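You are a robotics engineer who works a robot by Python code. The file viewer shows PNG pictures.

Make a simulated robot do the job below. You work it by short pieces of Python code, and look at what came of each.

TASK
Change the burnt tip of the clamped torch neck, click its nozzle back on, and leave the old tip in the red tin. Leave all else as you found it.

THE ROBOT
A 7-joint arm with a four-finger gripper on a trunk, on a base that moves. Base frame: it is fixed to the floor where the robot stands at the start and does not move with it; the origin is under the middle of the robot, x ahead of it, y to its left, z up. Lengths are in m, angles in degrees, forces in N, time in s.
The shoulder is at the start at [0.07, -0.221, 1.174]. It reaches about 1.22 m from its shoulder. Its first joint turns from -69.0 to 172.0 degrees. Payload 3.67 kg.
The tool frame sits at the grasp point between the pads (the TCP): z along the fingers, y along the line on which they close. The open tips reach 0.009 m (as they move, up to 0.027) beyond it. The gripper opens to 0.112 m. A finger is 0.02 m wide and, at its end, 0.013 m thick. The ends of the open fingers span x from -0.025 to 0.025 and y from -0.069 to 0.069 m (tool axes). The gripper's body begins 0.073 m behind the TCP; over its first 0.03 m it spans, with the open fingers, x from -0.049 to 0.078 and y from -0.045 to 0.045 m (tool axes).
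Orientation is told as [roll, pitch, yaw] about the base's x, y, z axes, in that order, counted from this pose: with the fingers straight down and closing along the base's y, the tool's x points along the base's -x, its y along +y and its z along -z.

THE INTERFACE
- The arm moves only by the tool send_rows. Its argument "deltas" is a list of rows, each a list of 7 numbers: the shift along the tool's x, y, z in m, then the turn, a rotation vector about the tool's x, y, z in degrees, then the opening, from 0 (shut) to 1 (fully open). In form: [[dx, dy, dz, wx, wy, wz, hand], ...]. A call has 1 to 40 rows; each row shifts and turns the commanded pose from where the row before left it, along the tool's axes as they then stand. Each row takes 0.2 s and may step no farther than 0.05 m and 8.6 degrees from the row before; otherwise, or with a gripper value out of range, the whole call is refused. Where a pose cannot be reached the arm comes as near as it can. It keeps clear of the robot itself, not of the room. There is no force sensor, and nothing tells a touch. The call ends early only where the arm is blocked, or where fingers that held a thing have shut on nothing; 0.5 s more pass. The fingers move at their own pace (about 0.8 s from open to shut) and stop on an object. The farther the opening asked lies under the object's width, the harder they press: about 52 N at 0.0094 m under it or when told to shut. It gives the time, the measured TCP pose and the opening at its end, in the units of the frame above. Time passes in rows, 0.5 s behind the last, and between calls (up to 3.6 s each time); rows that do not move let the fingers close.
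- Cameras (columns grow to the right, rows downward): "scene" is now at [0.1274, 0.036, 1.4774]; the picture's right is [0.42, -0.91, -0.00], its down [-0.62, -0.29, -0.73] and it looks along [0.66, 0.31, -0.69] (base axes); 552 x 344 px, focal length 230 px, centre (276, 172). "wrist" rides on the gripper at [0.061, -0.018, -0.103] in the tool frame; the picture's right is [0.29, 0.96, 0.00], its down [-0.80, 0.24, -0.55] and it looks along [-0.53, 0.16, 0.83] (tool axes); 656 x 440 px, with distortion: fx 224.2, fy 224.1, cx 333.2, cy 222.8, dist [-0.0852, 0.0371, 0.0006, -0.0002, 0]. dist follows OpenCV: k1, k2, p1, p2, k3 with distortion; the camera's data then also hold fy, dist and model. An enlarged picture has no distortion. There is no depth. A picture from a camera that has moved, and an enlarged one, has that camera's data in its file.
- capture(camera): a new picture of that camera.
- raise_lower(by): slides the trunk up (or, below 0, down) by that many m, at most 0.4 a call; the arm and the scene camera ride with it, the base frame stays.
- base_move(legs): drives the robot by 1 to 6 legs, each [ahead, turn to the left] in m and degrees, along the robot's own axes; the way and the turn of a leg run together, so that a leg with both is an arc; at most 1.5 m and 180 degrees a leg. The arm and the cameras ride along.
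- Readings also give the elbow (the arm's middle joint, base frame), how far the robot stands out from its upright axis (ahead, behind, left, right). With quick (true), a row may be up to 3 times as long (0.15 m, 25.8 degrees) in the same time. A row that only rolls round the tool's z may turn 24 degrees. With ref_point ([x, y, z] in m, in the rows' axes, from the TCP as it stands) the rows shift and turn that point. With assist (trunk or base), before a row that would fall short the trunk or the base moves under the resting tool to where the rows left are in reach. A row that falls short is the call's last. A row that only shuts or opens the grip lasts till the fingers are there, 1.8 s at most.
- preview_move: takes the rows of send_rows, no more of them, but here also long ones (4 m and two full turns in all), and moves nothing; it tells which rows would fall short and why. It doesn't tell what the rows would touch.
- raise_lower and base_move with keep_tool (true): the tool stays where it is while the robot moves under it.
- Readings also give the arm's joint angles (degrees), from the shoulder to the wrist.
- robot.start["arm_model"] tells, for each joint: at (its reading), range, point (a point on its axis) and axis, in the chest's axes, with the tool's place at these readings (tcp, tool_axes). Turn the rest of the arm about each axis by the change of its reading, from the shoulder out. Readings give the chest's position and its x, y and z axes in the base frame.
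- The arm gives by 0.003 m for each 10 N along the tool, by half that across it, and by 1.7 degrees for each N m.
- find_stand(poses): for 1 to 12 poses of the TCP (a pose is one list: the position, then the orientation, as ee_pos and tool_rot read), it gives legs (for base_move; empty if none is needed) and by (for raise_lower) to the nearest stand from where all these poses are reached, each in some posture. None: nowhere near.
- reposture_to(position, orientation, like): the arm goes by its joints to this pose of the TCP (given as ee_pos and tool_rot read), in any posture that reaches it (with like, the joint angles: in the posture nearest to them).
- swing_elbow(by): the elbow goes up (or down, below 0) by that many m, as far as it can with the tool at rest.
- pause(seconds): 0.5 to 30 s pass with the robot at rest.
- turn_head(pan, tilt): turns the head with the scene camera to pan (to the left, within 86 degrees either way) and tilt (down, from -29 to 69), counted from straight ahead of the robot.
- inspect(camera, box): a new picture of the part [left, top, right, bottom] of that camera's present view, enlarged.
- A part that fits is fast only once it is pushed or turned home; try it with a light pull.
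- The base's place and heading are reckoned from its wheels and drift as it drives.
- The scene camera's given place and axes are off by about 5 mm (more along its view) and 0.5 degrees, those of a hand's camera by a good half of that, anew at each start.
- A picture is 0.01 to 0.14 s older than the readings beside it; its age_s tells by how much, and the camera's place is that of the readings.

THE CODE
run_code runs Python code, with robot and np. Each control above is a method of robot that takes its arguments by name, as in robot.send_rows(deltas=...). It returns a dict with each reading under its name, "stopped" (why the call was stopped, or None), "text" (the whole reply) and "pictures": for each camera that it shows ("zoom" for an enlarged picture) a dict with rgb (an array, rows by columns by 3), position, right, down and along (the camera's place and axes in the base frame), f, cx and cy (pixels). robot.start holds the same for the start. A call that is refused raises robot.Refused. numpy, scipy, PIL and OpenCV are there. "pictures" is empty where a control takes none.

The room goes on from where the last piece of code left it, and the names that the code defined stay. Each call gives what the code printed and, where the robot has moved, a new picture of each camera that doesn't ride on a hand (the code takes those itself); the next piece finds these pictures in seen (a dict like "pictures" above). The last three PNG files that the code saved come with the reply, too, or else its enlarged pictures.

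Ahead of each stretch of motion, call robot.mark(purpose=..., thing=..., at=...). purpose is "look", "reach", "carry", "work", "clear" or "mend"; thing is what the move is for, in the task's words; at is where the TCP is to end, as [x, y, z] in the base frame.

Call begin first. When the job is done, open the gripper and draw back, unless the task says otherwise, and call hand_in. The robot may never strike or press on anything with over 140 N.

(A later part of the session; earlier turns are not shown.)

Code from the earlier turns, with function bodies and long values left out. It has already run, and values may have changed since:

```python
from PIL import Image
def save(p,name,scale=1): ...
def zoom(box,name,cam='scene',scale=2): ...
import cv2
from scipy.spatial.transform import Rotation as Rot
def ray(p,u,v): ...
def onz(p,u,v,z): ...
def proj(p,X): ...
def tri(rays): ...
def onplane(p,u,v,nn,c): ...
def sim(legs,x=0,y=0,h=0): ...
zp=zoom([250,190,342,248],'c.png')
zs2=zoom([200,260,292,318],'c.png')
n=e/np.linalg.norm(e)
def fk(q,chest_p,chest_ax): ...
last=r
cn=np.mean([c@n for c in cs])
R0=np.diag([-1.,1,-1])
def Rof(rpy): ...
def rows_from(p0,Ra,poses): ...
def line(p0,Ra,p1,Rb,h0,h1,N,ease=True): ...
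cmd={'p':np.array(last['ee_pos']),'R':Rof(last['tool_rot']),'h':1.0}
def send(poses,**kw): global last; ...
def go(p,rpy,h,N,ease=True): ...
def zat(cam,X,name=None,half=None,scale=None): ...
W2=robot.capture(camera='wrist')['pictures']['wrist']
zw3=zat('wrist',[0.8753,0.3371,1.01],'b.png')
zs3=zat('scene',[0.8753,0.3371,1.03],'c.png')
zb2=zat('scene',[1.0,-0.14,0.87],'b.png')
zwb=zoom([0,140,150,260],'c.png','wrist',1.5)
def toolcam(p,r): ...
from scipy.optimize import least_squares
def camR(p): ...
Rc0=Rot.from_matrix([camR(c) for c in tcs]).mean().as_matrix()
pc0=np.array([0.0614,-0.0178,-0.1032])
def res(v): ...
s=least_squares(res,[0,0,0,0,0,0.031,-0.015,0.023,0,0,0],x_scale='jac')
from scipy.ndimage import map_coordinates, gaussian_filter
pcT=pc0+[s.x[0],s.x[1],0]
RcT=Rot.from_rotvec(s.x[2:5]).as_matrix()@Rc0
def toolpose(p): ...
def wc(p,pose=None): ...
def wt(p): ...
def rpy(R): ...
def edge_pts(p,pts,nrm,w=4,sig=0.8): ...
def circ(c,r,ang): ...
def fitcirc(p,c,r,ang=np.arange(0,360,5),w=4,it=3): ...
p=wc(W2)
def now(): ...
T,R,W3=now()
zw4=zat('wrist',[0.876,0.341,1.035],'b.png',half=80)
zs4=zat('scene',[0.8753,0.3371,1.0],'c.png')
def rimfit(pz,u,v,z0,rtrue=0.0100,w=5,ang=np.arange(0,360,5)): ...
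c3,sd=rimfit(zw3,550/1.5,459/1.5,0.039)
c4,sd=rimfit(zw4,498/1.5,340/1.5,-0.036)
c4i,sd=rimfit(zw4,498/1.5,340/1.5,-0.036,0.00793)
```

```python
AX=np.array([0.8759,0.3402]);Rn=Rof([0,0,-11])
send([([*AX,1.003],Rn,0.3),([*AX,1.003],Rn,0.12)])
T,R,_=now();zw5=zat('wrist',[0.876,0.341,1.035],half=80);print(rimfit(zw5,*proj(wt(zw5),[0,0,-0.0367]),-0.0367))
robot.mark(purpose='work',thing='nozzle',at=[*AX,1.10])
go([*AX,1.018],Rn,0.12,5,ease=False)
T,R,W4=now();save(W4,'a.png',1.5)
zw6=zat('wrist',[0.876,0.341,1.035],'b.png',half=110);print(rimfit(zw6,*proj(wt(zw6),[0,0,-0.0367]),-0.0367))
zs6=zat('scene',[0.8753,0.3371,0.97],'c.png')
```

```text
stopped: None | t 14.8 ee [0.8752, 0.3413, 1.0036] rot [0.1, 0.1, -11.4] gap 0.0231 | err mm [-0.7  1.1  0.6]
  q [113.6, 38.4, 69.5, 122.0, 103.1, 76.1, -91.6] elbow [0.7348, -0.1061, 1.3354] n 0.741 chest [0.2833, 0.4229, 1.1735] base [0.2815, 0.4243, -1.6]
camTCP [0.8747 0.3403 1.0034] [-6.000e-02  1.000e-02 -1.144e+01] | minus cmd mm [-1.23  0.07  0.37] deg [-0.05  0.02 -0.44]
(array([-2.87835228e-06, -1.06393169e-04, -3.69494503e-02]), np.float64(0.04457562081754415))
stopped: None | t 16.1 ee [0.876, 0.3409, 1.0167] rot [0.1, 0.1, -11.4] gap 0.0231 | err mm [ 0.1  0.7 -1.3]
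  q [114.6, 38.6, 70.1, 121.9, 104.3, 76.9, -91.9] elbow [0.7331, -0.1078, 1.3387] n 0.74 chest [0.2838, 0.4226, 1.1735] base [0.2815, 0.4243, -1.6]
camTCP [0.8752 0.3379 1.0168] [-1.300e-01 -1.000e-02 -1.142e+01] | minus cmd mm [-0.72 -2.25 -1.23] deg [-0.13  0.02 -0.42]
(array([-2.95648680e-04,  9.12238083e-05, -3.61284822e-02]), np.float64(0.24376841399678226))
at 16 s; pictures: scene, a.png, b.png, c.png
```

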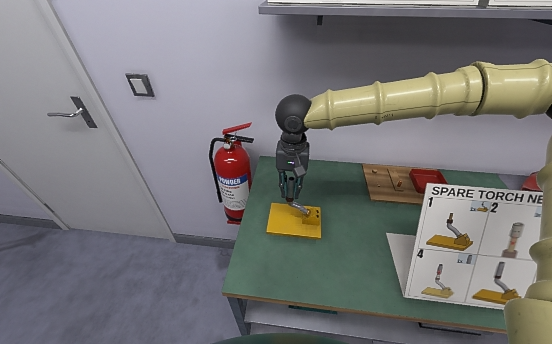

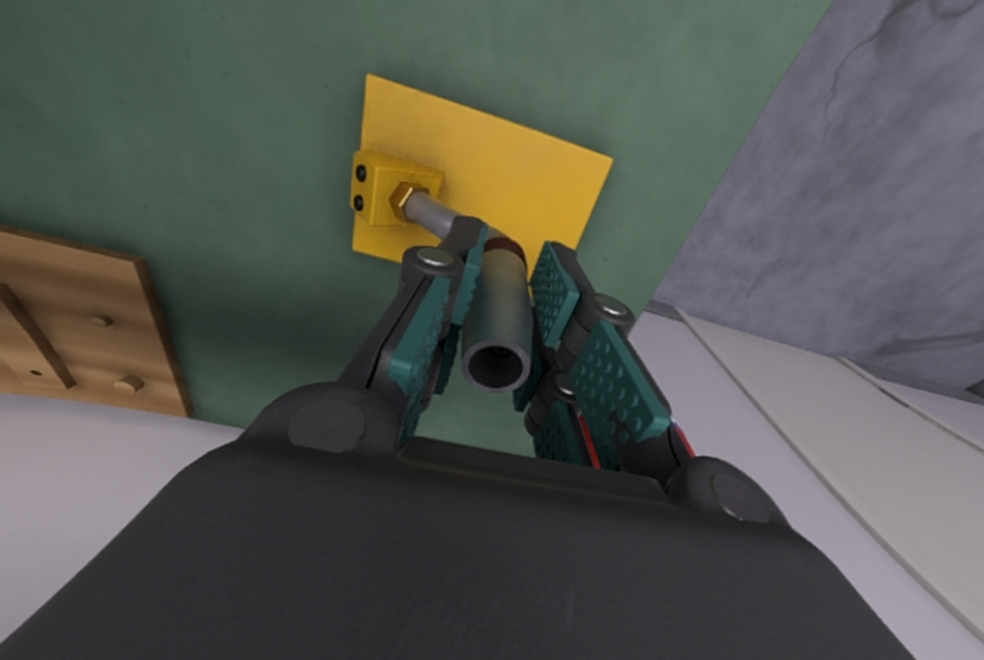

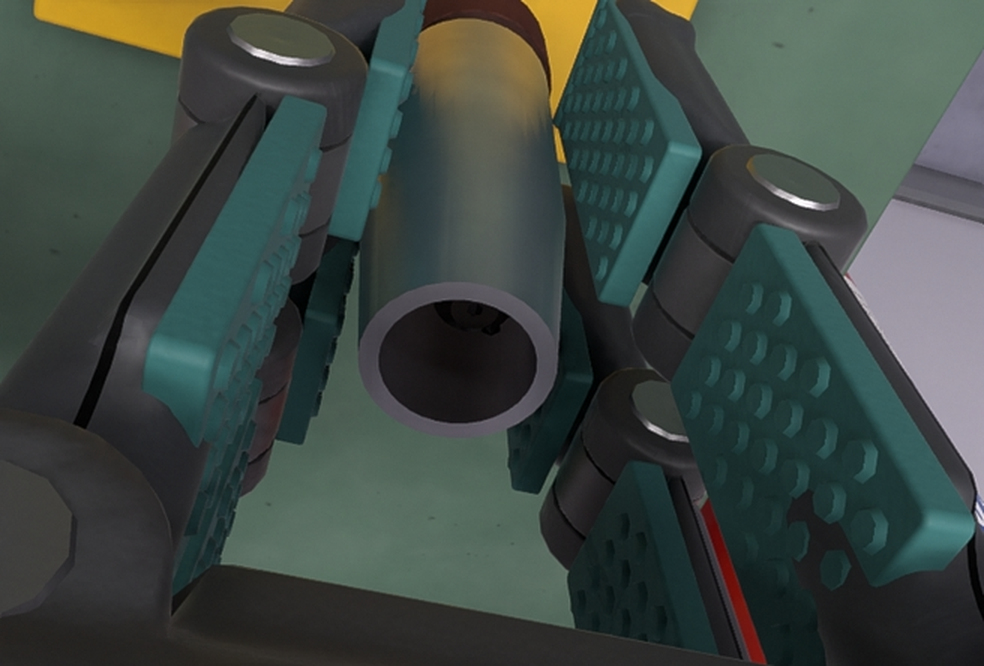

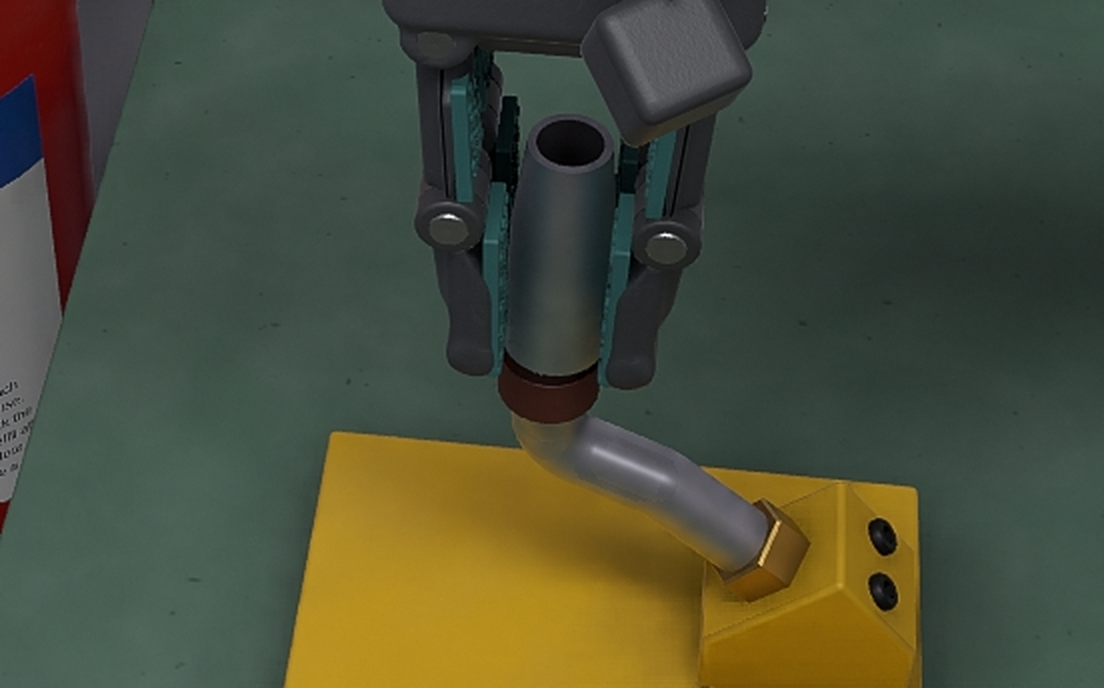

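```python
print(rimfit(zw6,458/1.5,362/1.5,-0.027))
print(rimfit(zw6,458/1.5,362/1.5,-0.027,0.00793))
for zz,(u,v) in ((zs4,(561,237)),(zs6,(571,143))):
    print(onplane(zz,u/2,v/2,n,cn))
print(onz(zs4,331/2,516/2,0.8595),onz(zs6,331/2,433/2,0.8595))
save(zw5,'a.png',1.5)
zz=zat('wrist',[0.876,0.341,0.985],'b.png')
im=Image.fromarray(zs6['rgb']).crop((200,40,360,230)).resize((800,950),Image.LANCZOS);im=im.point(lambda x:255*(x/255)**0.6);im.save('c.png')
```

```text
(array([-8.45127789e-05, -9.32877790e-04, -2.73669594e-02]), np.float64(0.1020163288740934))
(array([-0.00026988, -0.00091747, -0.02714981]), np.float64(0.04090556757614387))
[0.87537843 0.33762681 1.03624296]
[0.87487503 0.33515818 1.03988864]
[0.94598824 0.38875994 0.8595    ] [0.94569185 0.38842097 0.8595    ]
at 16 s; pictures: a.png, b.png, c.png
```

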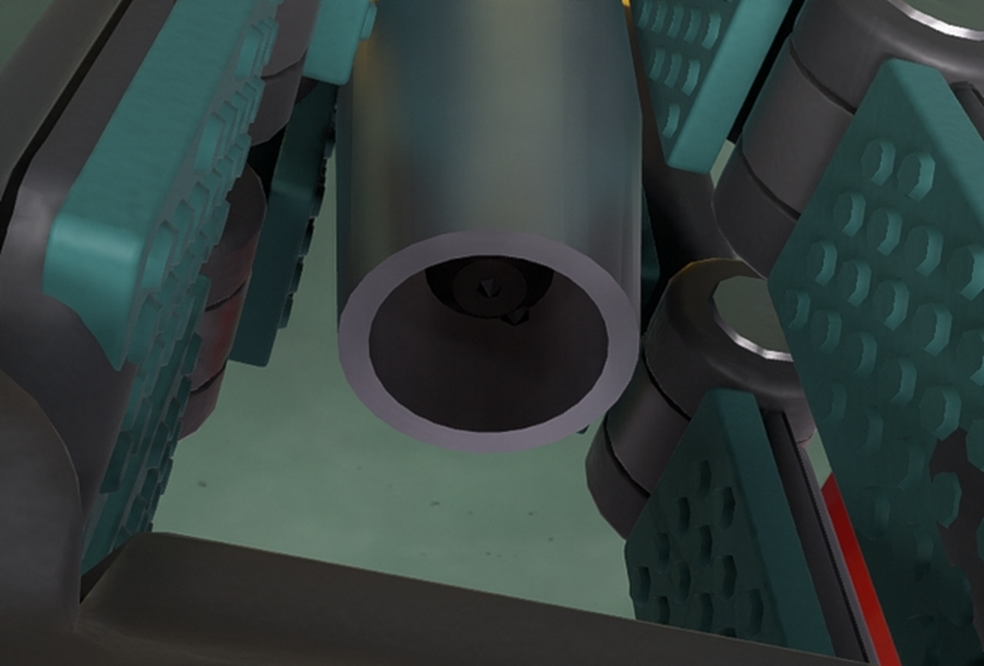

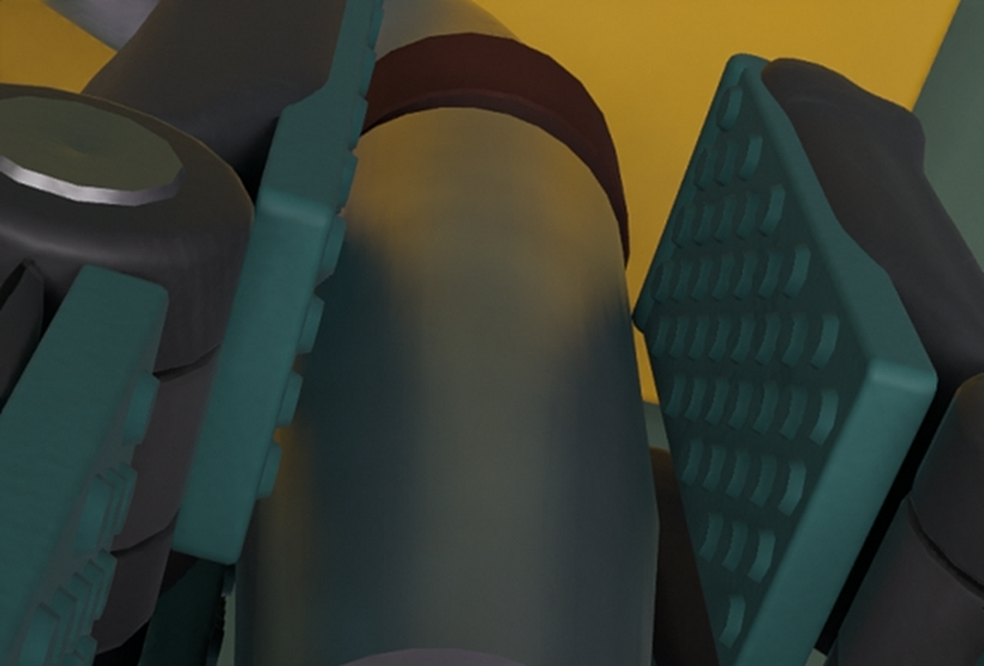

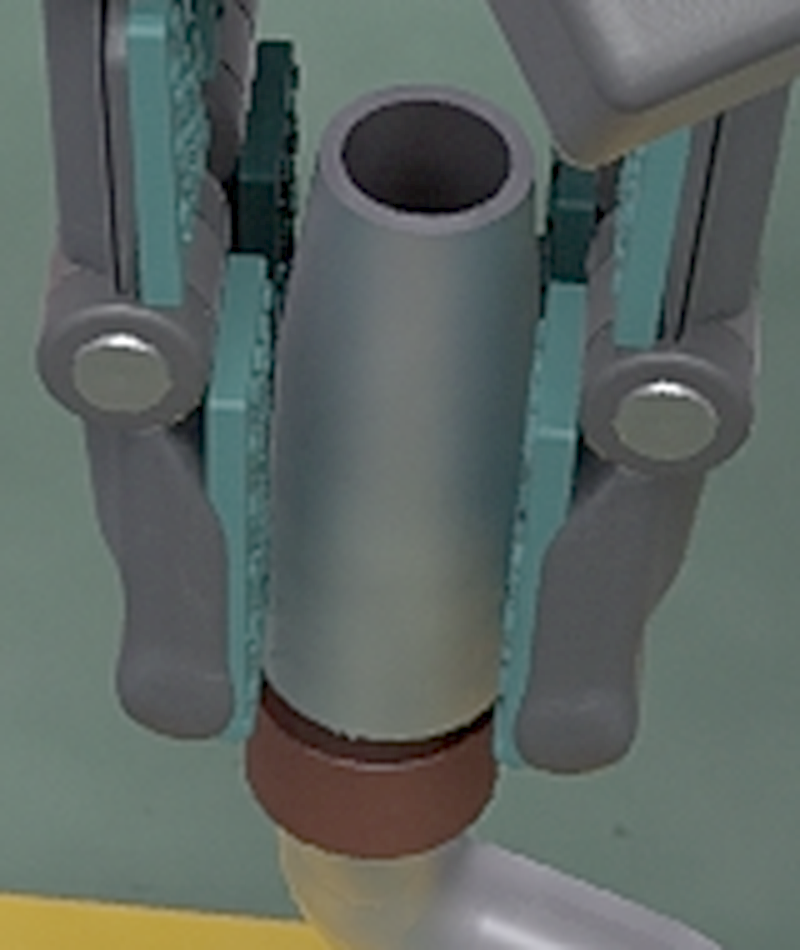

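```python
def gsave(p,name,scale=1.5,g=0.6,crop=None,pts=None):
    im=Image.fromarray((255*(p['rgb']/255.)**g).astype(np.uint8));o=np.zeros(2)
    if crop: im=im.crop(crop);o=np.array(crop[:2])
    im=im.resize((int(im.width*scale),int(im.height*scale)),Image.LANCZOS)
    if pts is not None:
        a=np.array(im)
        for u,v in (np.array(pts)-o)*scale: cv2.circle(a,(int(round((u-.5)*16)),int(round((v-.5)*16))),16,(0,255,0),-1,cv2.LINE_AA,4)
        im=Image.fromarray(a)
    im.save(name)
for d in (0.004,0.005,0.006):
    print(d,onz(wt(zw3),547/1.5,433/1.5,c3[2]+d)-c3,onz(wt(zw5),489/1.5,288/1.5,-0.03695+d),onz(wt(zw6),475/1.5,309/1.5,-0.0272+0.0037+d))
zw7=zat('wrist',cmd['p']+[0,0,0.025]);gsave(zw7,'a.png')
print(rimfit(zw7,*proj(wt(zw7),[-0.0002,-0.0009,-0.0272]),-0.0272))
p=wt(zz)
for z in (0.0465,):
    print('collar top',fitcirc(p,[0,0.001,z],0.013,ang=np.arange(-40,60,3),w=4))
print('nozzle bottom',fitcirc(p,[0,0.0005,0.0428],0.0125,ang=np.arange(-45,55,3),w=5))
gsave(zz,'b.png',pts=np.r_[proj(p,circ([0,0.001,0.0465],0.013,np.arange(-90,90,6))),proj(p,circ([0,0.0005,0.0428],0.0125,np.arange(-90,90,6)))])
```

```text
0.004 [ 0.00081269 -0.00035888  0.004     ] [ 0.00171987 -0.0005981  -0.03295   ] [ 0.00149453  0.00040199 -0.0195    ]
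0.005 [ 0.0004289  -0.00021004  0.005     ] [ 0.00089804 -0.0003512  -0.03195   ] [ 0.00080207  0.00062116 -0.0185    ]
0.006 [ 4.51021599e-05 -6.11984730e-05  6.00000000e-03] [ 7.62037538e-05 -1.04296543e-04 -3.09500000e-02] [ 0.00010961  0.00084034 -0.0175    ]
(array([-0.00014729, -0.00095963, -0.02732271]), np.float64(0.05923094680792983))
collar top (array([-0.00061556,  0.0008401 ,  0.0465    ]), np.float64(0.013354277597359833), np.float64(0.17810783330499436))
nozzle bottom (array([0.00300451, 0.00065164, 0.0428    ]), np.float64(0.009997307211389802), np.float64(0.14626668795264725))
at 16 s; pictures: a.png, b.png
```

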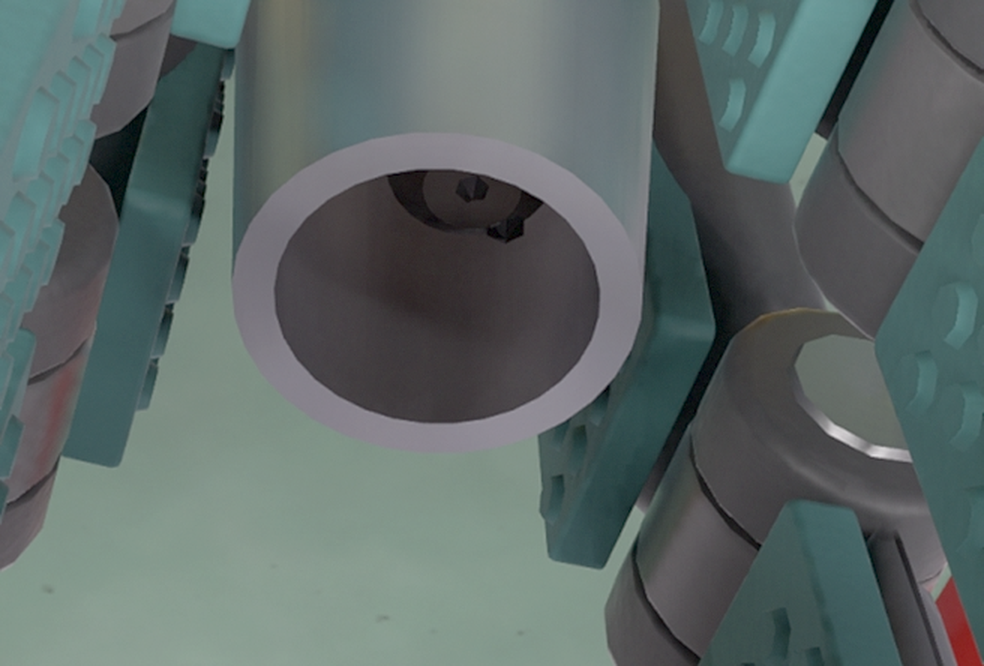

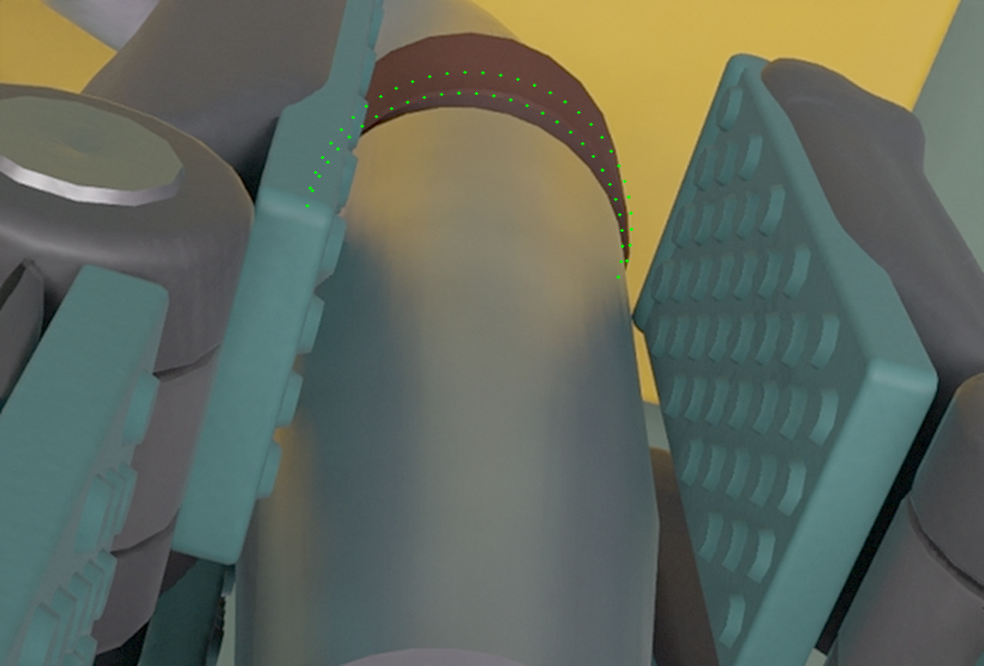

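```python
ty=Rn[:,1]
P=np.array([*AX,0])+ty*0.0008
send([(P+[0,0,z],Rn,0.0) for z in (1.019,1.021,1.024,1.027,1.030)])
T,R,W5=now();gsave(W5,'a.png')
zw8=zat('wrist',cmd['p']+[0,0,0.01],half=80);gsave(zw8,'b.png')
print(rimfit(zw8,*proj(wt(zw8),[-0.0002,-0.0005,-0.0272]),-0.0272))
zs8=zat('scene',[0.8753,0.3371,0.99]);gsave(zs8,'c.png',4,crop=(180,40,380,280))
```

```text
stopped: None | t 17.5 ee [0.8758, 0.343, 1.0297] rot [-0.1, -0.3, -11.2] gap 0.0231 | err mm [-0.3  2.  -0.3]
  q [115.5, 38.4, 70.6, 121.6, 105.4, 77.6, -92.1] elbow [0.7325, -0.109, 1.3451] n 0.74 chest [0.2836, 0.4233, 1.1736] base [0.2815, 0.4243, -1.6]
camTCP [0.8746 0.3405 1.0292] [ -0.18  -0.27 -11.34] | minus cmd mm [-1.45 -0.53 -0.77] deg [-0.23 -0.22 -0.34]
(array([-0.00011982, -0.00053823, -0.02726562]), np.float64(0.06194286401671858))
at 17 s; pictures: scene, a.png, b.png, c.png
```

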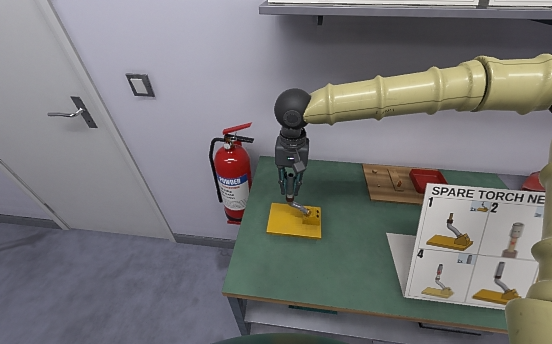

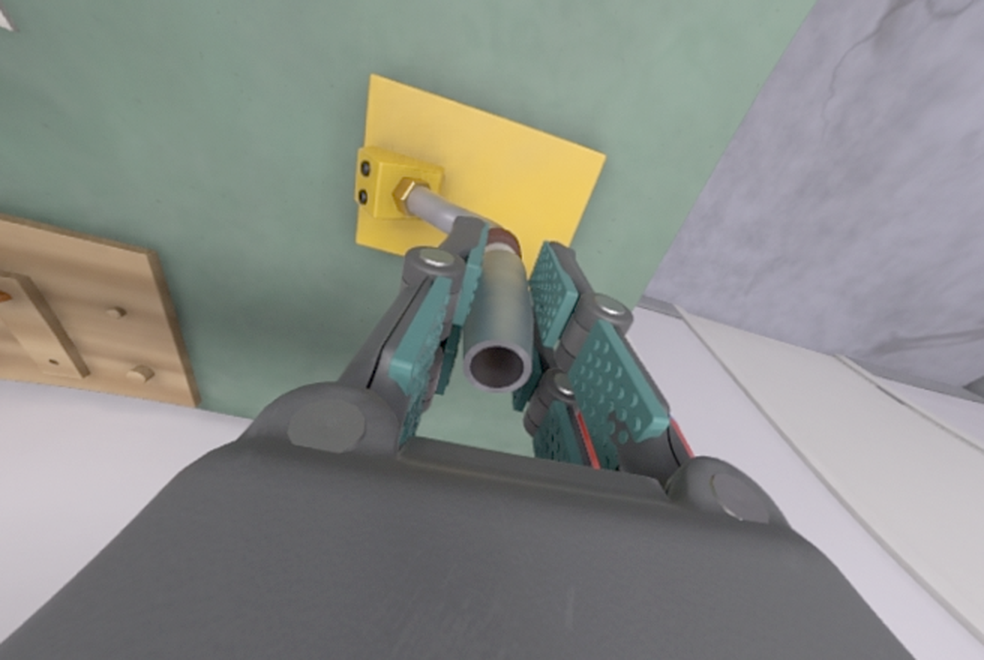

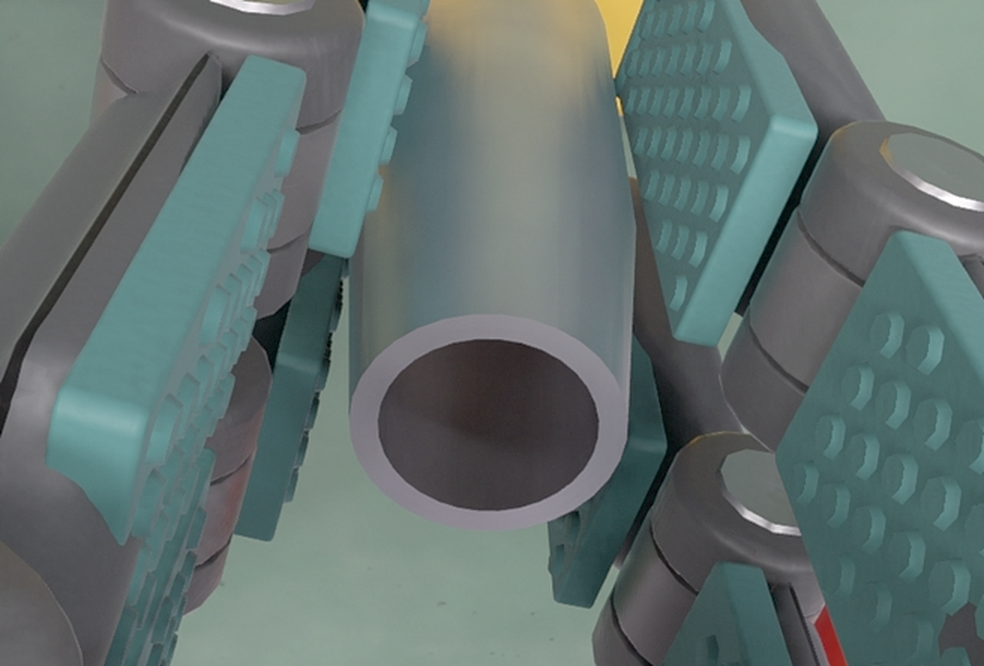

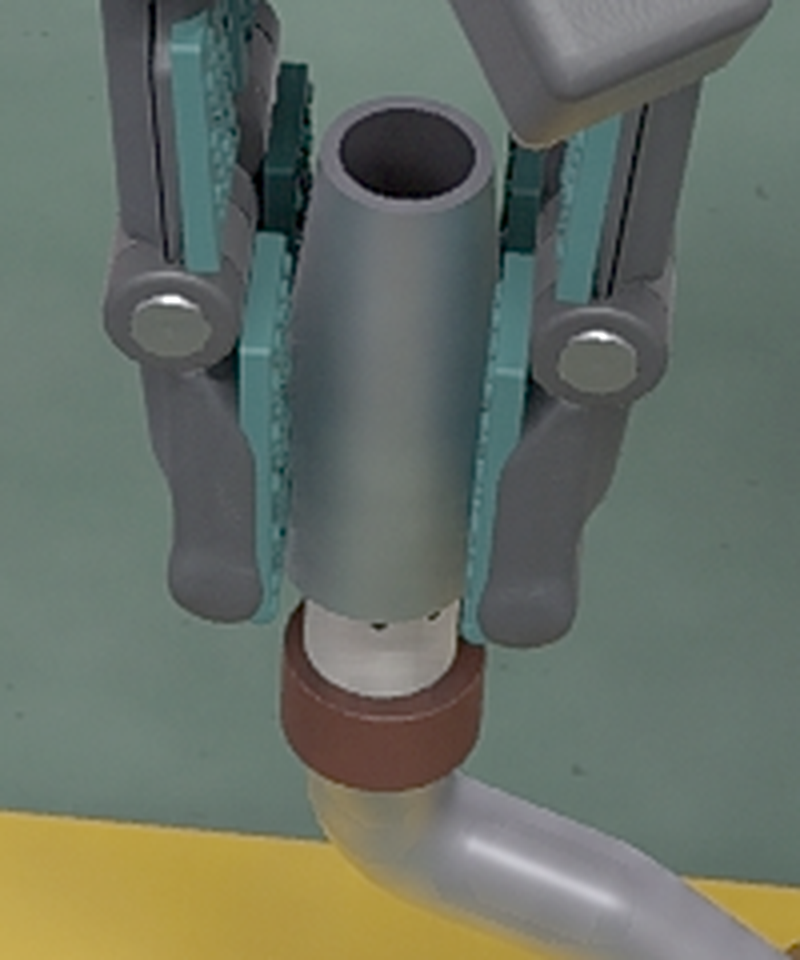

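```python
from scipy.interpolate import PchipInterpolator
from scipy.spatial.transform import Slerp
def path(way):
    # way: list of (p, R, h, nrows); smooth monotone interpolation through the waypoints
    ts=np.r_[0,np.cumsum([w[3] for w in way])]
    Ps=np.array([cmd['p']]+[np.array(w[0],float) for w in way]);Hs=[cmd['h']]+[w[2] for w in way]
    Rs=Rot.from_matrix([cmd['R']]+[w[1] for w in way])
    f=PchipInterpolator(np.r_[-1,ts,ts[-1]+1],np.r_[Ps[:1],Ps,Ps[-1:]]);sl=Slerp(ts,Rs)
    return [(f(i),sl(i).as_matrix(),float(np.interp(i,ts,Hs))) for i in range(1,ts[-1]+1)]
PK=np.array([0.762,0.362])
robot.mark(purpose='carry',thing='nozzle',at=[*PK,0.89])
send(path([(P+[0,0,1.089],Rn,0,6),([0.835,0.348,1.092],Rn,0,3),([0.770,0.360,1.02],Rn,0,3),([*PK,0.903],Rn,0,5)]))
T,R,W6=now();gsave(W6,'a.png')
zw9=zat('wrist',cmd['p']+[0,0,0.0],half=90);gsave(zw9,'b.png')
print(rimfit(zw9,*proj(wt(zw9),[-0.0002,-0.0005,-0.0272]),-0.0272))
zs9=zat('scene',[0.8753,0.3371,0.99]);gsave(zs9,'c.png',2)
```

```text
stopped: None | t 21.4 ee [0.7624, 0.3624, 0.9046] rot [-0.2, -0.4, -11.3] gap 0.0231 | err mm [0.4 0.4 1.6]
  q [108.4, 35.3, 63.9, 135.5, 89.7, 69.1, -73.4] elbow [0.7627, -0.0821, 1.2977] n 0.764 chest [0.283, 0.4239, 1.1752] base [0.2815, 0.4243, -1.6]
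camTCP [0.7612 0.3619 0.9035] [ -0.27  -0.32 -11.4 ] | minus cmd mm [-0.82 -0.07  0.46] deg [-0.32 -0.26 -0.4 ]
(array([-0.00017075, -0.00051188, -0.02722822]), np.float64(0.047687752275254944))
at 21 s; pictures: scene, a.png, b.png, c.png
```

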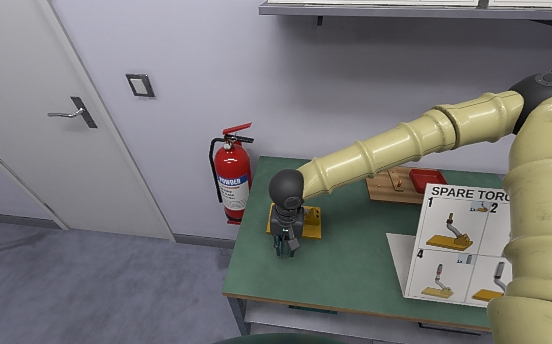

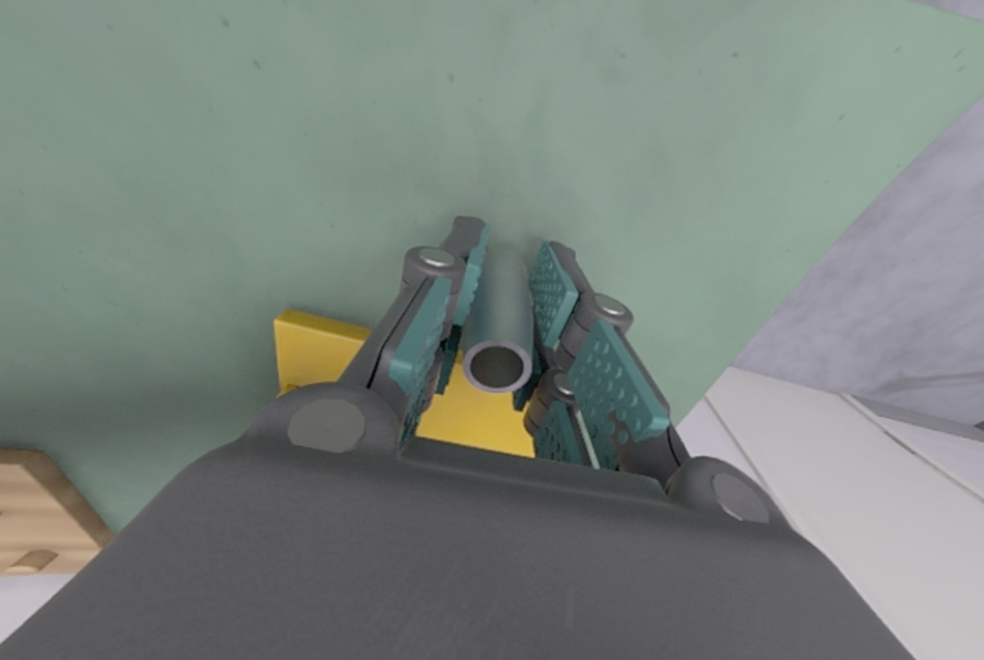

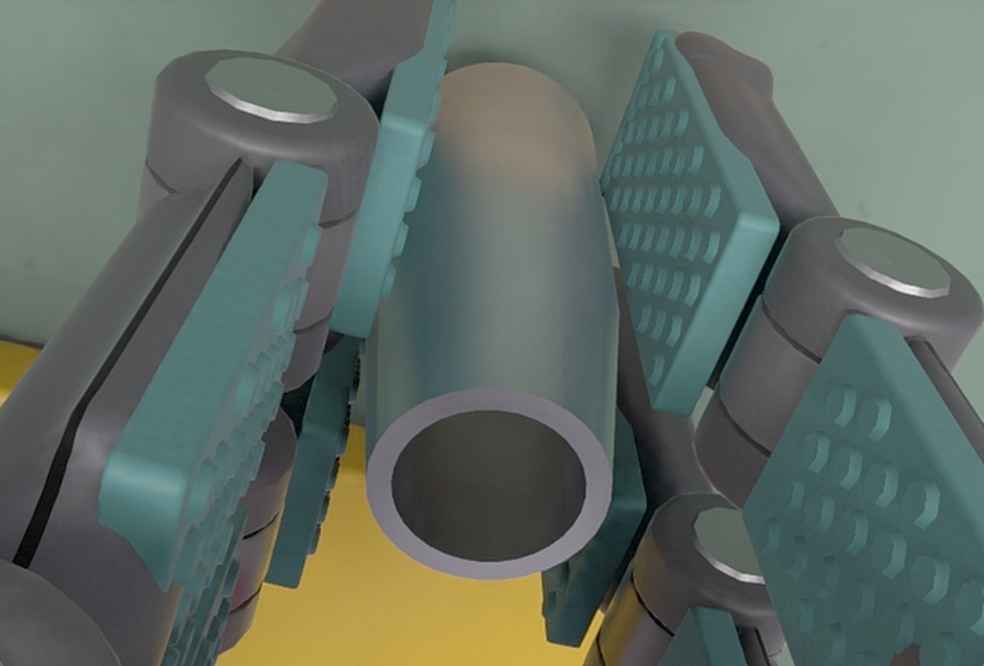

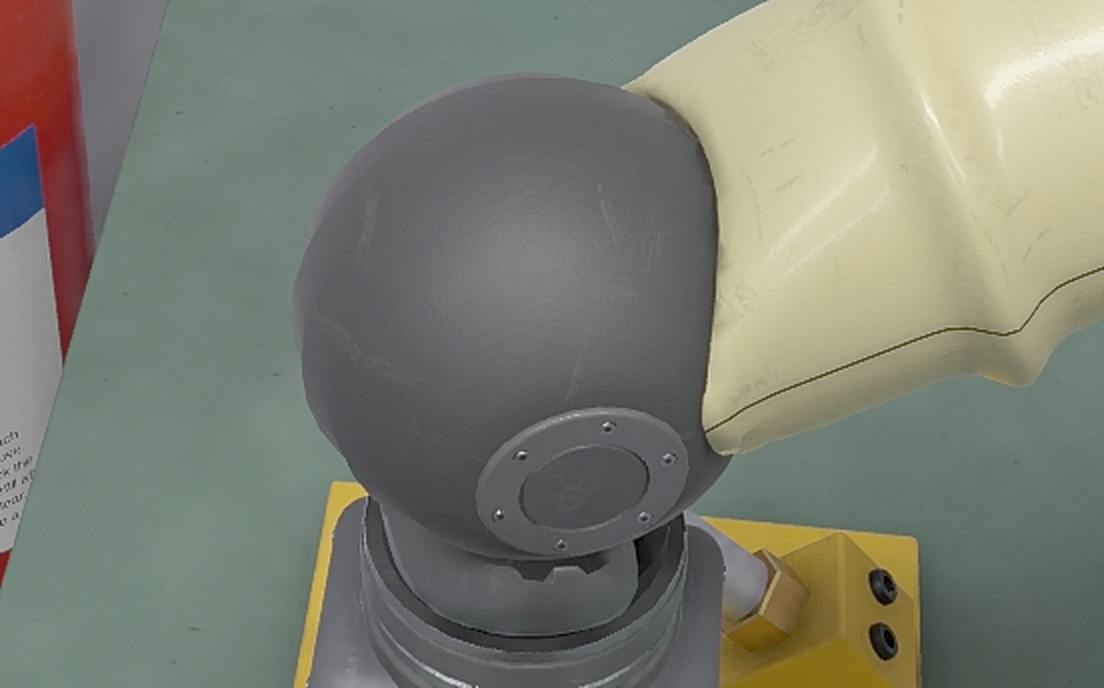

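```python
for b in [(477,271),(437,175),(325,216),(439,43),(708,321),(893,288)]:
    X=onz(zs2,b[0]/2,b[1]/2,0.846)+[0,0.003,0.002];print(b,np.round(X,4),np.round(proj(wc(W6),X)*1.5))
# plate's near right corner, top and bottom, from several hand pictures
zc=zoom([137,173,247,247],'a.png','wrist',1.5)
p=wt(zw9)
for z in (0.038,0.040,0.043): print(z,fitcirc(p,onz(p,508/1.5,148/1.5,z),0.012,ang=np.arange(-60,55,3),w=4,it=4))
zs10=zat('scene',[0.762,0.362,0.86]);gsave(zs10,'c.png',2)
print([np.round(proj(zs10,onz(wc(W6),u/1.5,v/1.5,0.848)-[0,0.003,0.002])*2) for u,v in [(225,22),(257,65),(451,77),(735,55)]])
```

```text
(477, 271) [0.6856 0.4951 0.848 ] [842. 119.]
(437, 175) [0.7082 0.5051 0.848 ] [826. 183.]
(325, 216) [0.7008 0.5303 0.848 ] [897. 168.]
(439, 43) [0.7402 0.5062 0.848 ] [788. 252.]
(708, 321) [0.6706 0.4432 0.848 ] [737.  57.]
(893, 288) [0.6744 0.4015 0.848 ] [626.  57.]
0.038 (array([0.00270235, 0.00052378, 0.038     ]), np.float64(0.011224808242626878), np.float64(0.26322653015699543))
0.04 (array([0.00205944, 0.00074638, 0.04      ]), np.float64(0.011193385018383658), np.float64(0.2753756282168883))
0.043 (array([-0.0014    ,  0.00062327,  0.043     ]), np.float64(0.01266850287141822), np.float64(0.11826094206789409))
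[array([1068.,  675.]), array([1027.,  631.]), array([710., 669.]), array([245., 786.])]
at 21 s; pictures: a.png, c.png
```

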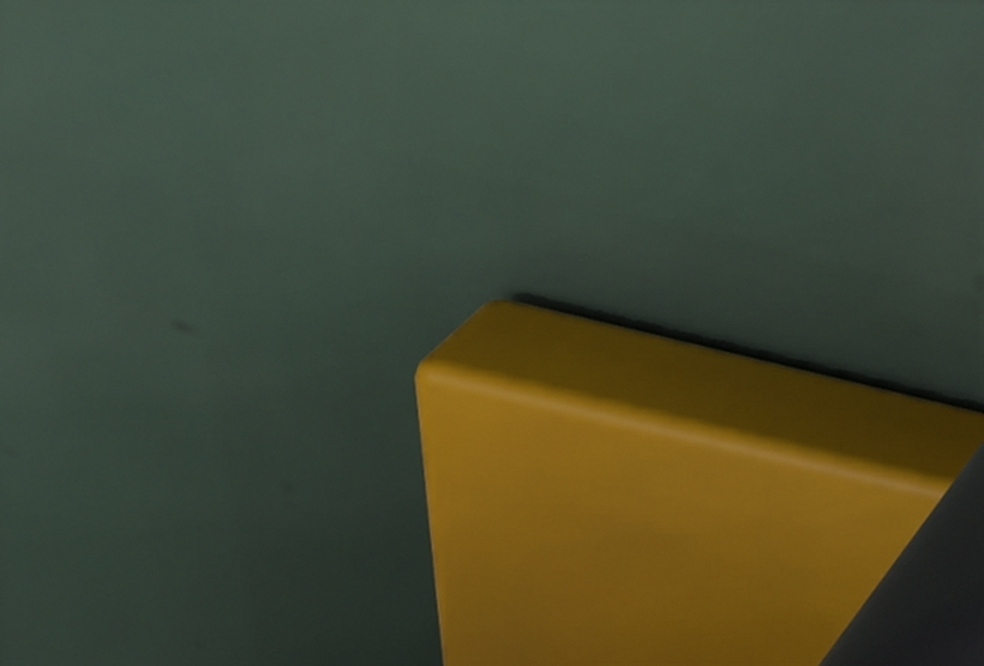

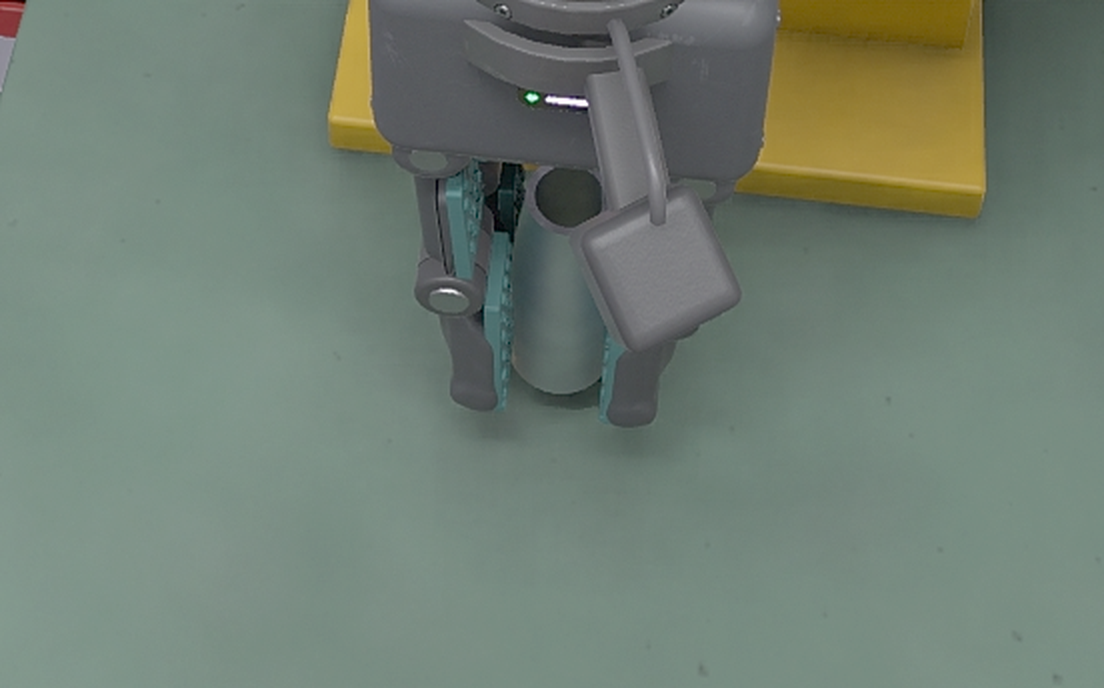

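```python
# scale of the mat in the scene camera fixed by the plate (170 mm at scene z 0.8574, 12 mm thick)
A=np.array([onz(zs10,u/2,v/2,0.8454) for u,v in [(1056,678),(1017,636),(702,669)]]+[onz(zs2,708/2,321/2,0.8454)])
for z in (0.844,0.846,0.848,0.850):
    B=np.array([onz(wc(W6),u/1.5,v/1.5,z) for u,v in [(225,22),(257,65),(451,77),(735,55)]])
    print(z,np.round([np.linalg.norm(B[i]-B[3])/np.linalg.norm(A[i]-A[3]) for i in range(3)],4),np.round((B-A).mean(0),4))
print(tri([ray(wc(zc),415/1.5,368/1.5),ray(wc(W2),397.5/1.5,81/1.5),ray(wc(W3),356/1.5,70/1.5),ray(wc(W5),371/1.5,74/1.5)]))
X=onz(wc(zc),415/1.5,368/1.5,0.86);print(X,tri([ray(wc(zc),492/1.5,298/1.5),(X,np.array([0,0,1.]))]))
```

```text
0.844 [1.0344 1.0332 1.0314] [-0.0005  0.0002 -0.0014]
0.846 [1.0217 1.0205 1.0187] [-0.0003  0.0007  0.0006]
0.848 [1.009  1.0078 1.006 ] [-0.0001  0.0011  0.0026]
0.85 [0.9962 0.995  0.9933] [0.0001 0.0015 0.0046]
(array([0.79581457, 0.24959845, 0.8649862 ]), [0.0001323107919607896, 0.0014812215920475757, 0.0006323088442717981, 0.0008522689872676252])
[0.79907938 0.24581412 0.86      ] (array([0.79905411, 0.2457913 , 0.84690463]), [3.4039478108557015e-05, 3.4039478108537695e-05])
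at 21 s; pictures: none, as the robot has not moved
```

```python
go([*PK,0.890],Rn,0,4)
robot.mark(purpose='clear',thing='nozzle',at=[*PK,0.96])
send([([*PK,0.890],Rn,0.24),([*PK,0.890],Rn,0.4)])
T,R,W7=now();gsave(W7,'a.png')
zw10=zat('wrist',cmd['p']+[0,0,0.0],half=90);gsave(zw10,'b.png')
cpk,sd=rimfit(zw10,*proj(wt(zw10),[-0.0002,-0.0002,-0.0275]),-0.0275);print(cpk,sd)
gsave(zw3,'c.png',6,0.35,crop=(300,230,430,330))
```

```text
stopped: None | t 22.5 ee [0.7634, 0.363, 0.89] rot [-0.2, -0.4, -11.3] gap 0.0231 | err mm [1.4 1.  0. ]
  q [107.4, 35.0, 62.9, 135.2, 88.1, 68.4, -73.0] elbow [0.7668, -0.0823, 1.2909] n 0.768 chest [0.2831, 0.4239, 1.1752] base [0.2815, 0.4243, -1.6]
stopped: None | t 23.5 ee [0.7635, 0.3627, 0.8898] rot [-0.1, -0.4, -11.3] gap 0.0446 | err mm [ 1.5  0.7 -0.2]
  q [107.5, 35.0, 63.0, 135.2, 88.2, 68.4, -73.1] elbow [0.7683, -0.0859, 1.2921] n 0.77 chest [0.283, 0.4238, 1.1752] base [0.2815, 0.4243, -1.6]
camTCP [0.7626 0.3623 0.8891] [ -0.13  -0.3  -11.38] | minus cmd mm [ 0.59  0.3  -0.92] deg [-0.19 -0.27 -0.38]
[-0.00242094  0.00080205 -0.02459779] 0.20811540680972734
at 24 s; pictures: scene, a.png, b.png, c.png
```

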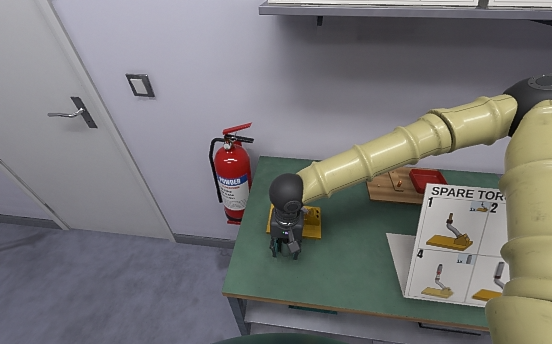

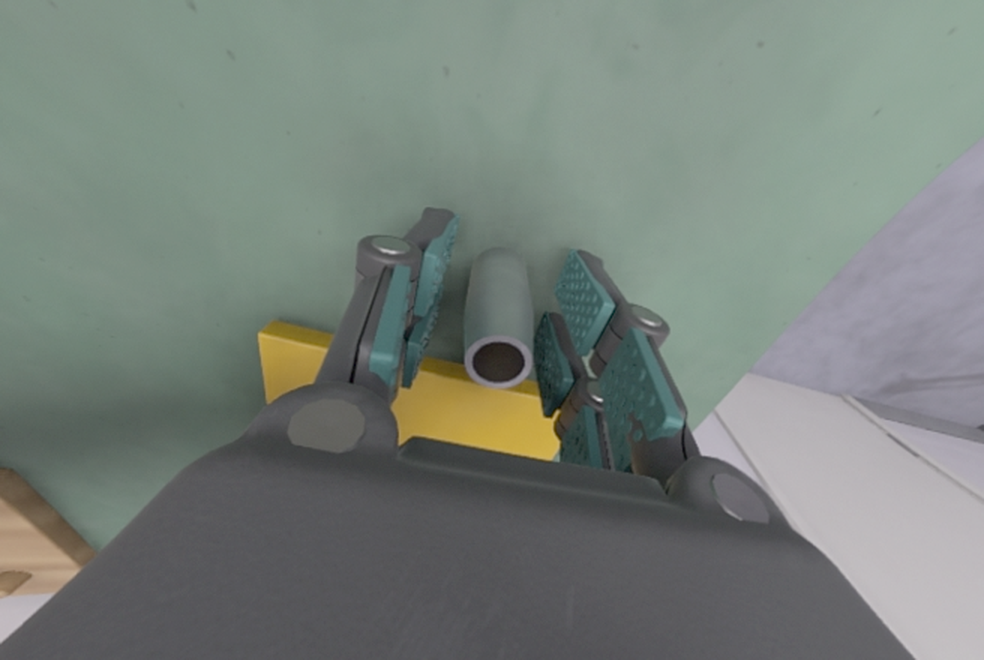

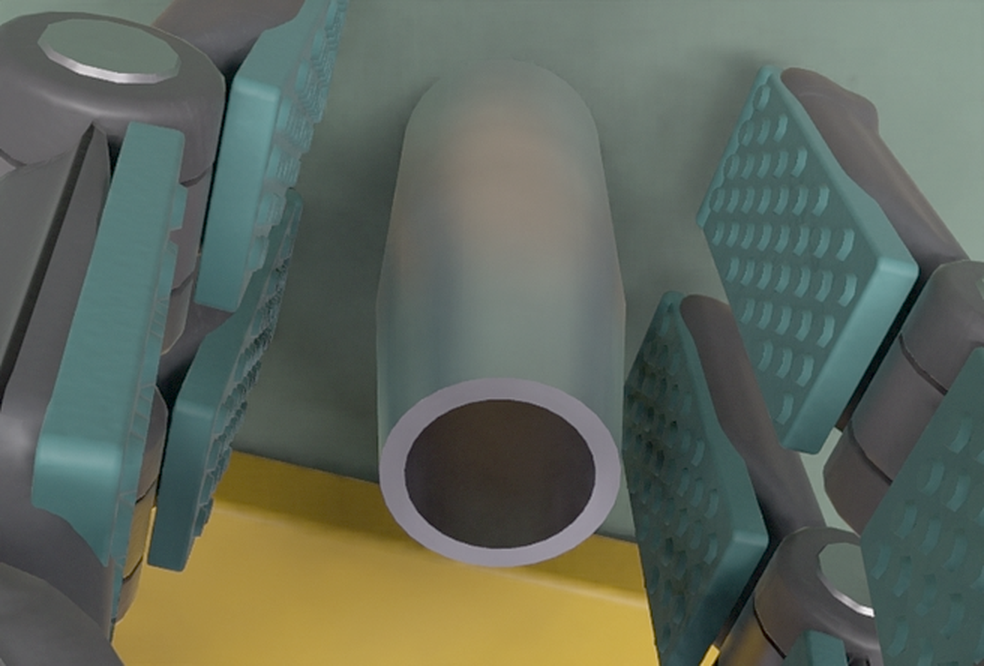

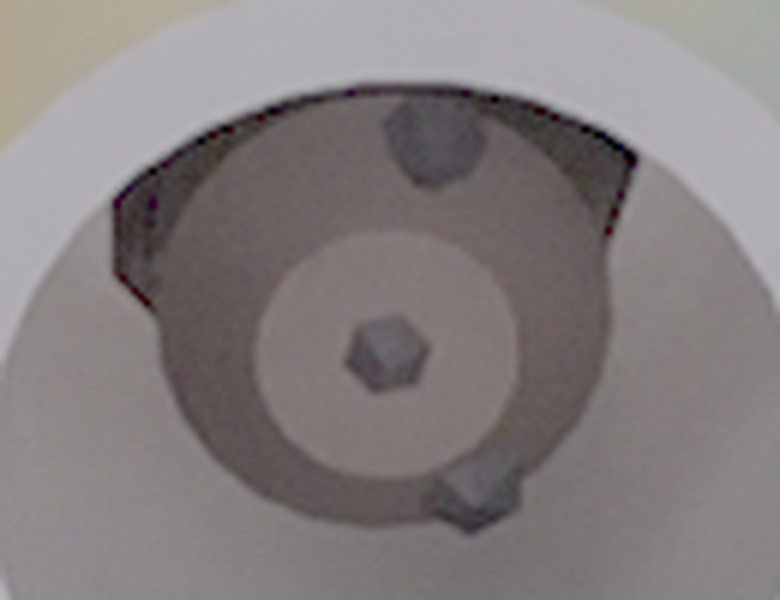

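```python
cpk,sd=rimfit(zw10,500/1.5,477/1.5,-0.0265);print(cpk,sd,rimfit(zw10,500/1.5,477/1.5,-0.0265,0.00793))
NZ=cmd['p']+cmd['R']@cpk;print('nozzle parked top',NZ)
Ra=Rof([0.38,0.25,-10.81])
for d in (0.013,0.015,0.017):
    for (u,v) in [(116,270),(637,157)]:
        X=Ra@(onz(wt(zw3),300+u/6,230+v/6,c3[2]+d)-c3);print(d,np.round(np.hypot(*X[:2]),4),np.round(np.degrees(np.arctan2(X[1],X[0])),1),end=' | ')
    print()
# new tip dimensions
T0=tri([ray(zwb,205/1.5,274/1.5),ray(zb2,441/2,344/2)])[0];T0=onz(zwb,205/1.5,274/1.5,T0[2])
for u,v in [(238,262),(316,238)]: print(tri([ray(zwb,u/1.5,v/1.5),(T0,np.array([0,0,1.]))])[0]-T0)
gsave(zwb,'a.png',7,0.7,crop=(110,125,245,215));gsave(zb2,'b.png',12,0.7,crop=(180,155,250,215))
```

```text
[-1.98749949e-04 -7.91797026e-05 -2.47887964e-02] 0.0515274247743842 (array([-3.38317576e-04, -3.64589541e-05, -2.45884476e-02]), np.float64(0.019200464552878726))
nozzle parked top [0.76217999 0.36188435 0.9147888 ]
0.013 0.0055 -73.8 | 0.013 0.0055 111.3 | 
0.015 0.0057 -65.9 | 0.015 0.0055 103.3 | 
0.017 0.006 -58.6 | 0.017 0.0056 95.4 | 
[-1.44489689e-05 -6.00042442e-06 -7.61900048e-03]
[ 0.00040306  0.00016831 -0.02602406]
at 24 s; pictures: a.png, b.png
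```

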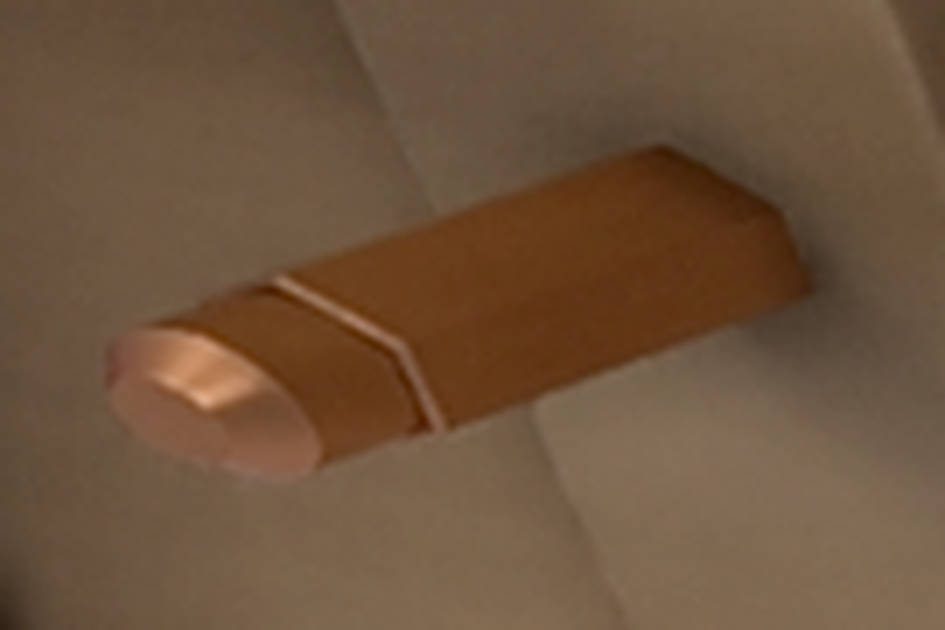

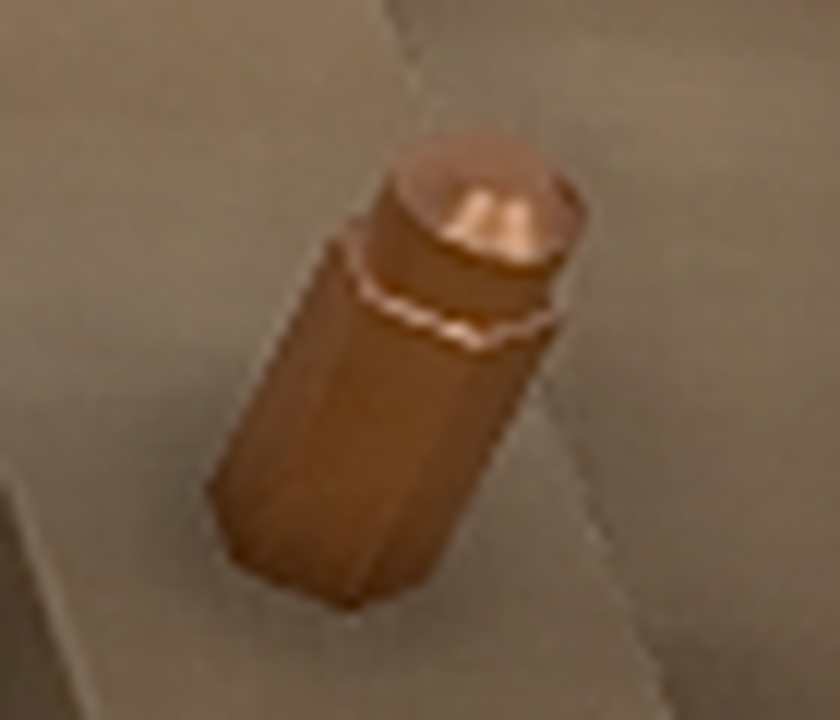

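```python
GX=0.016
def Ry(y): return Rof([0,0,y])
def tippose(ax,z,yaw,gx=None,gy=0):
    R=Ry(yaw);return np.array([ax[0],ax[1],z])-R@np.array([GX if gx is None else gx,gy,0]),R
def ypath(way,y0):
    # way: (p, yaw, h, nrows)
    ts=np.r_[0,np.cumsum([w[3] for w in way])]
    Ps=np.array([[*cmd['p'],y0]]+[[*w[0],w[1]] for w in way],float);Hs=[cmd['h']]+[w[2] for w in way]
    f=PchipInterpolator(np.r_[-1,ts,ts[-1]+1],np.r_[Ps[:1],Ps,Ps[-1:]])
    return [(f(i)[:3],Ry(f(i)[3]),float(np.interp(i,ts,Hs))) for i in range(1,ts[-1]+1)]
def chk(poses):
    rows=np.array(rows_from(cmd['p'],cmd['R'],poses));print(len(rows),'rows; max step',np.linalg.norm(rows[:,:3],axis=1).max().round(4),np.linalg.norm(rows[:,3:6],axis=1).max().round(1),robot.preview_move(deltas=rows.tolist())['text'])
pe,_=tippose(AX,1.072,-251)
poses=ypath([([*PK,0.955],-11,0.4,4),([0.785,0.361,1.055],-95,0.33,6),([0.845,0.357,1.08],-185,0.27,5),(pe,-251,0.25,5)],-11)
chk(poses)
robot.mark(purpose='reach',thing='burnt tip',at=[pe[0],pe[1],1.037])
try:
    send(poses)
    T,R,W8=now();gsave(W8,'a.png')
    zw11=zat('wrist',[*AX,1.01]);gsave(zw11,'b.png',g=0.5)
    zs11=zat('scene',[0.8753,0.3371,1.01]);gsave(zs11,'c.png',4,crop=(180,40,380,280))
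except robot.Refused as ex: print('refused',ex)
```

```text
20 rows; max step 0.0213 19.2 every row is in reach
refused row 6 steps farther than a row can; nothing moved
at 24 s; pictures: scene
```

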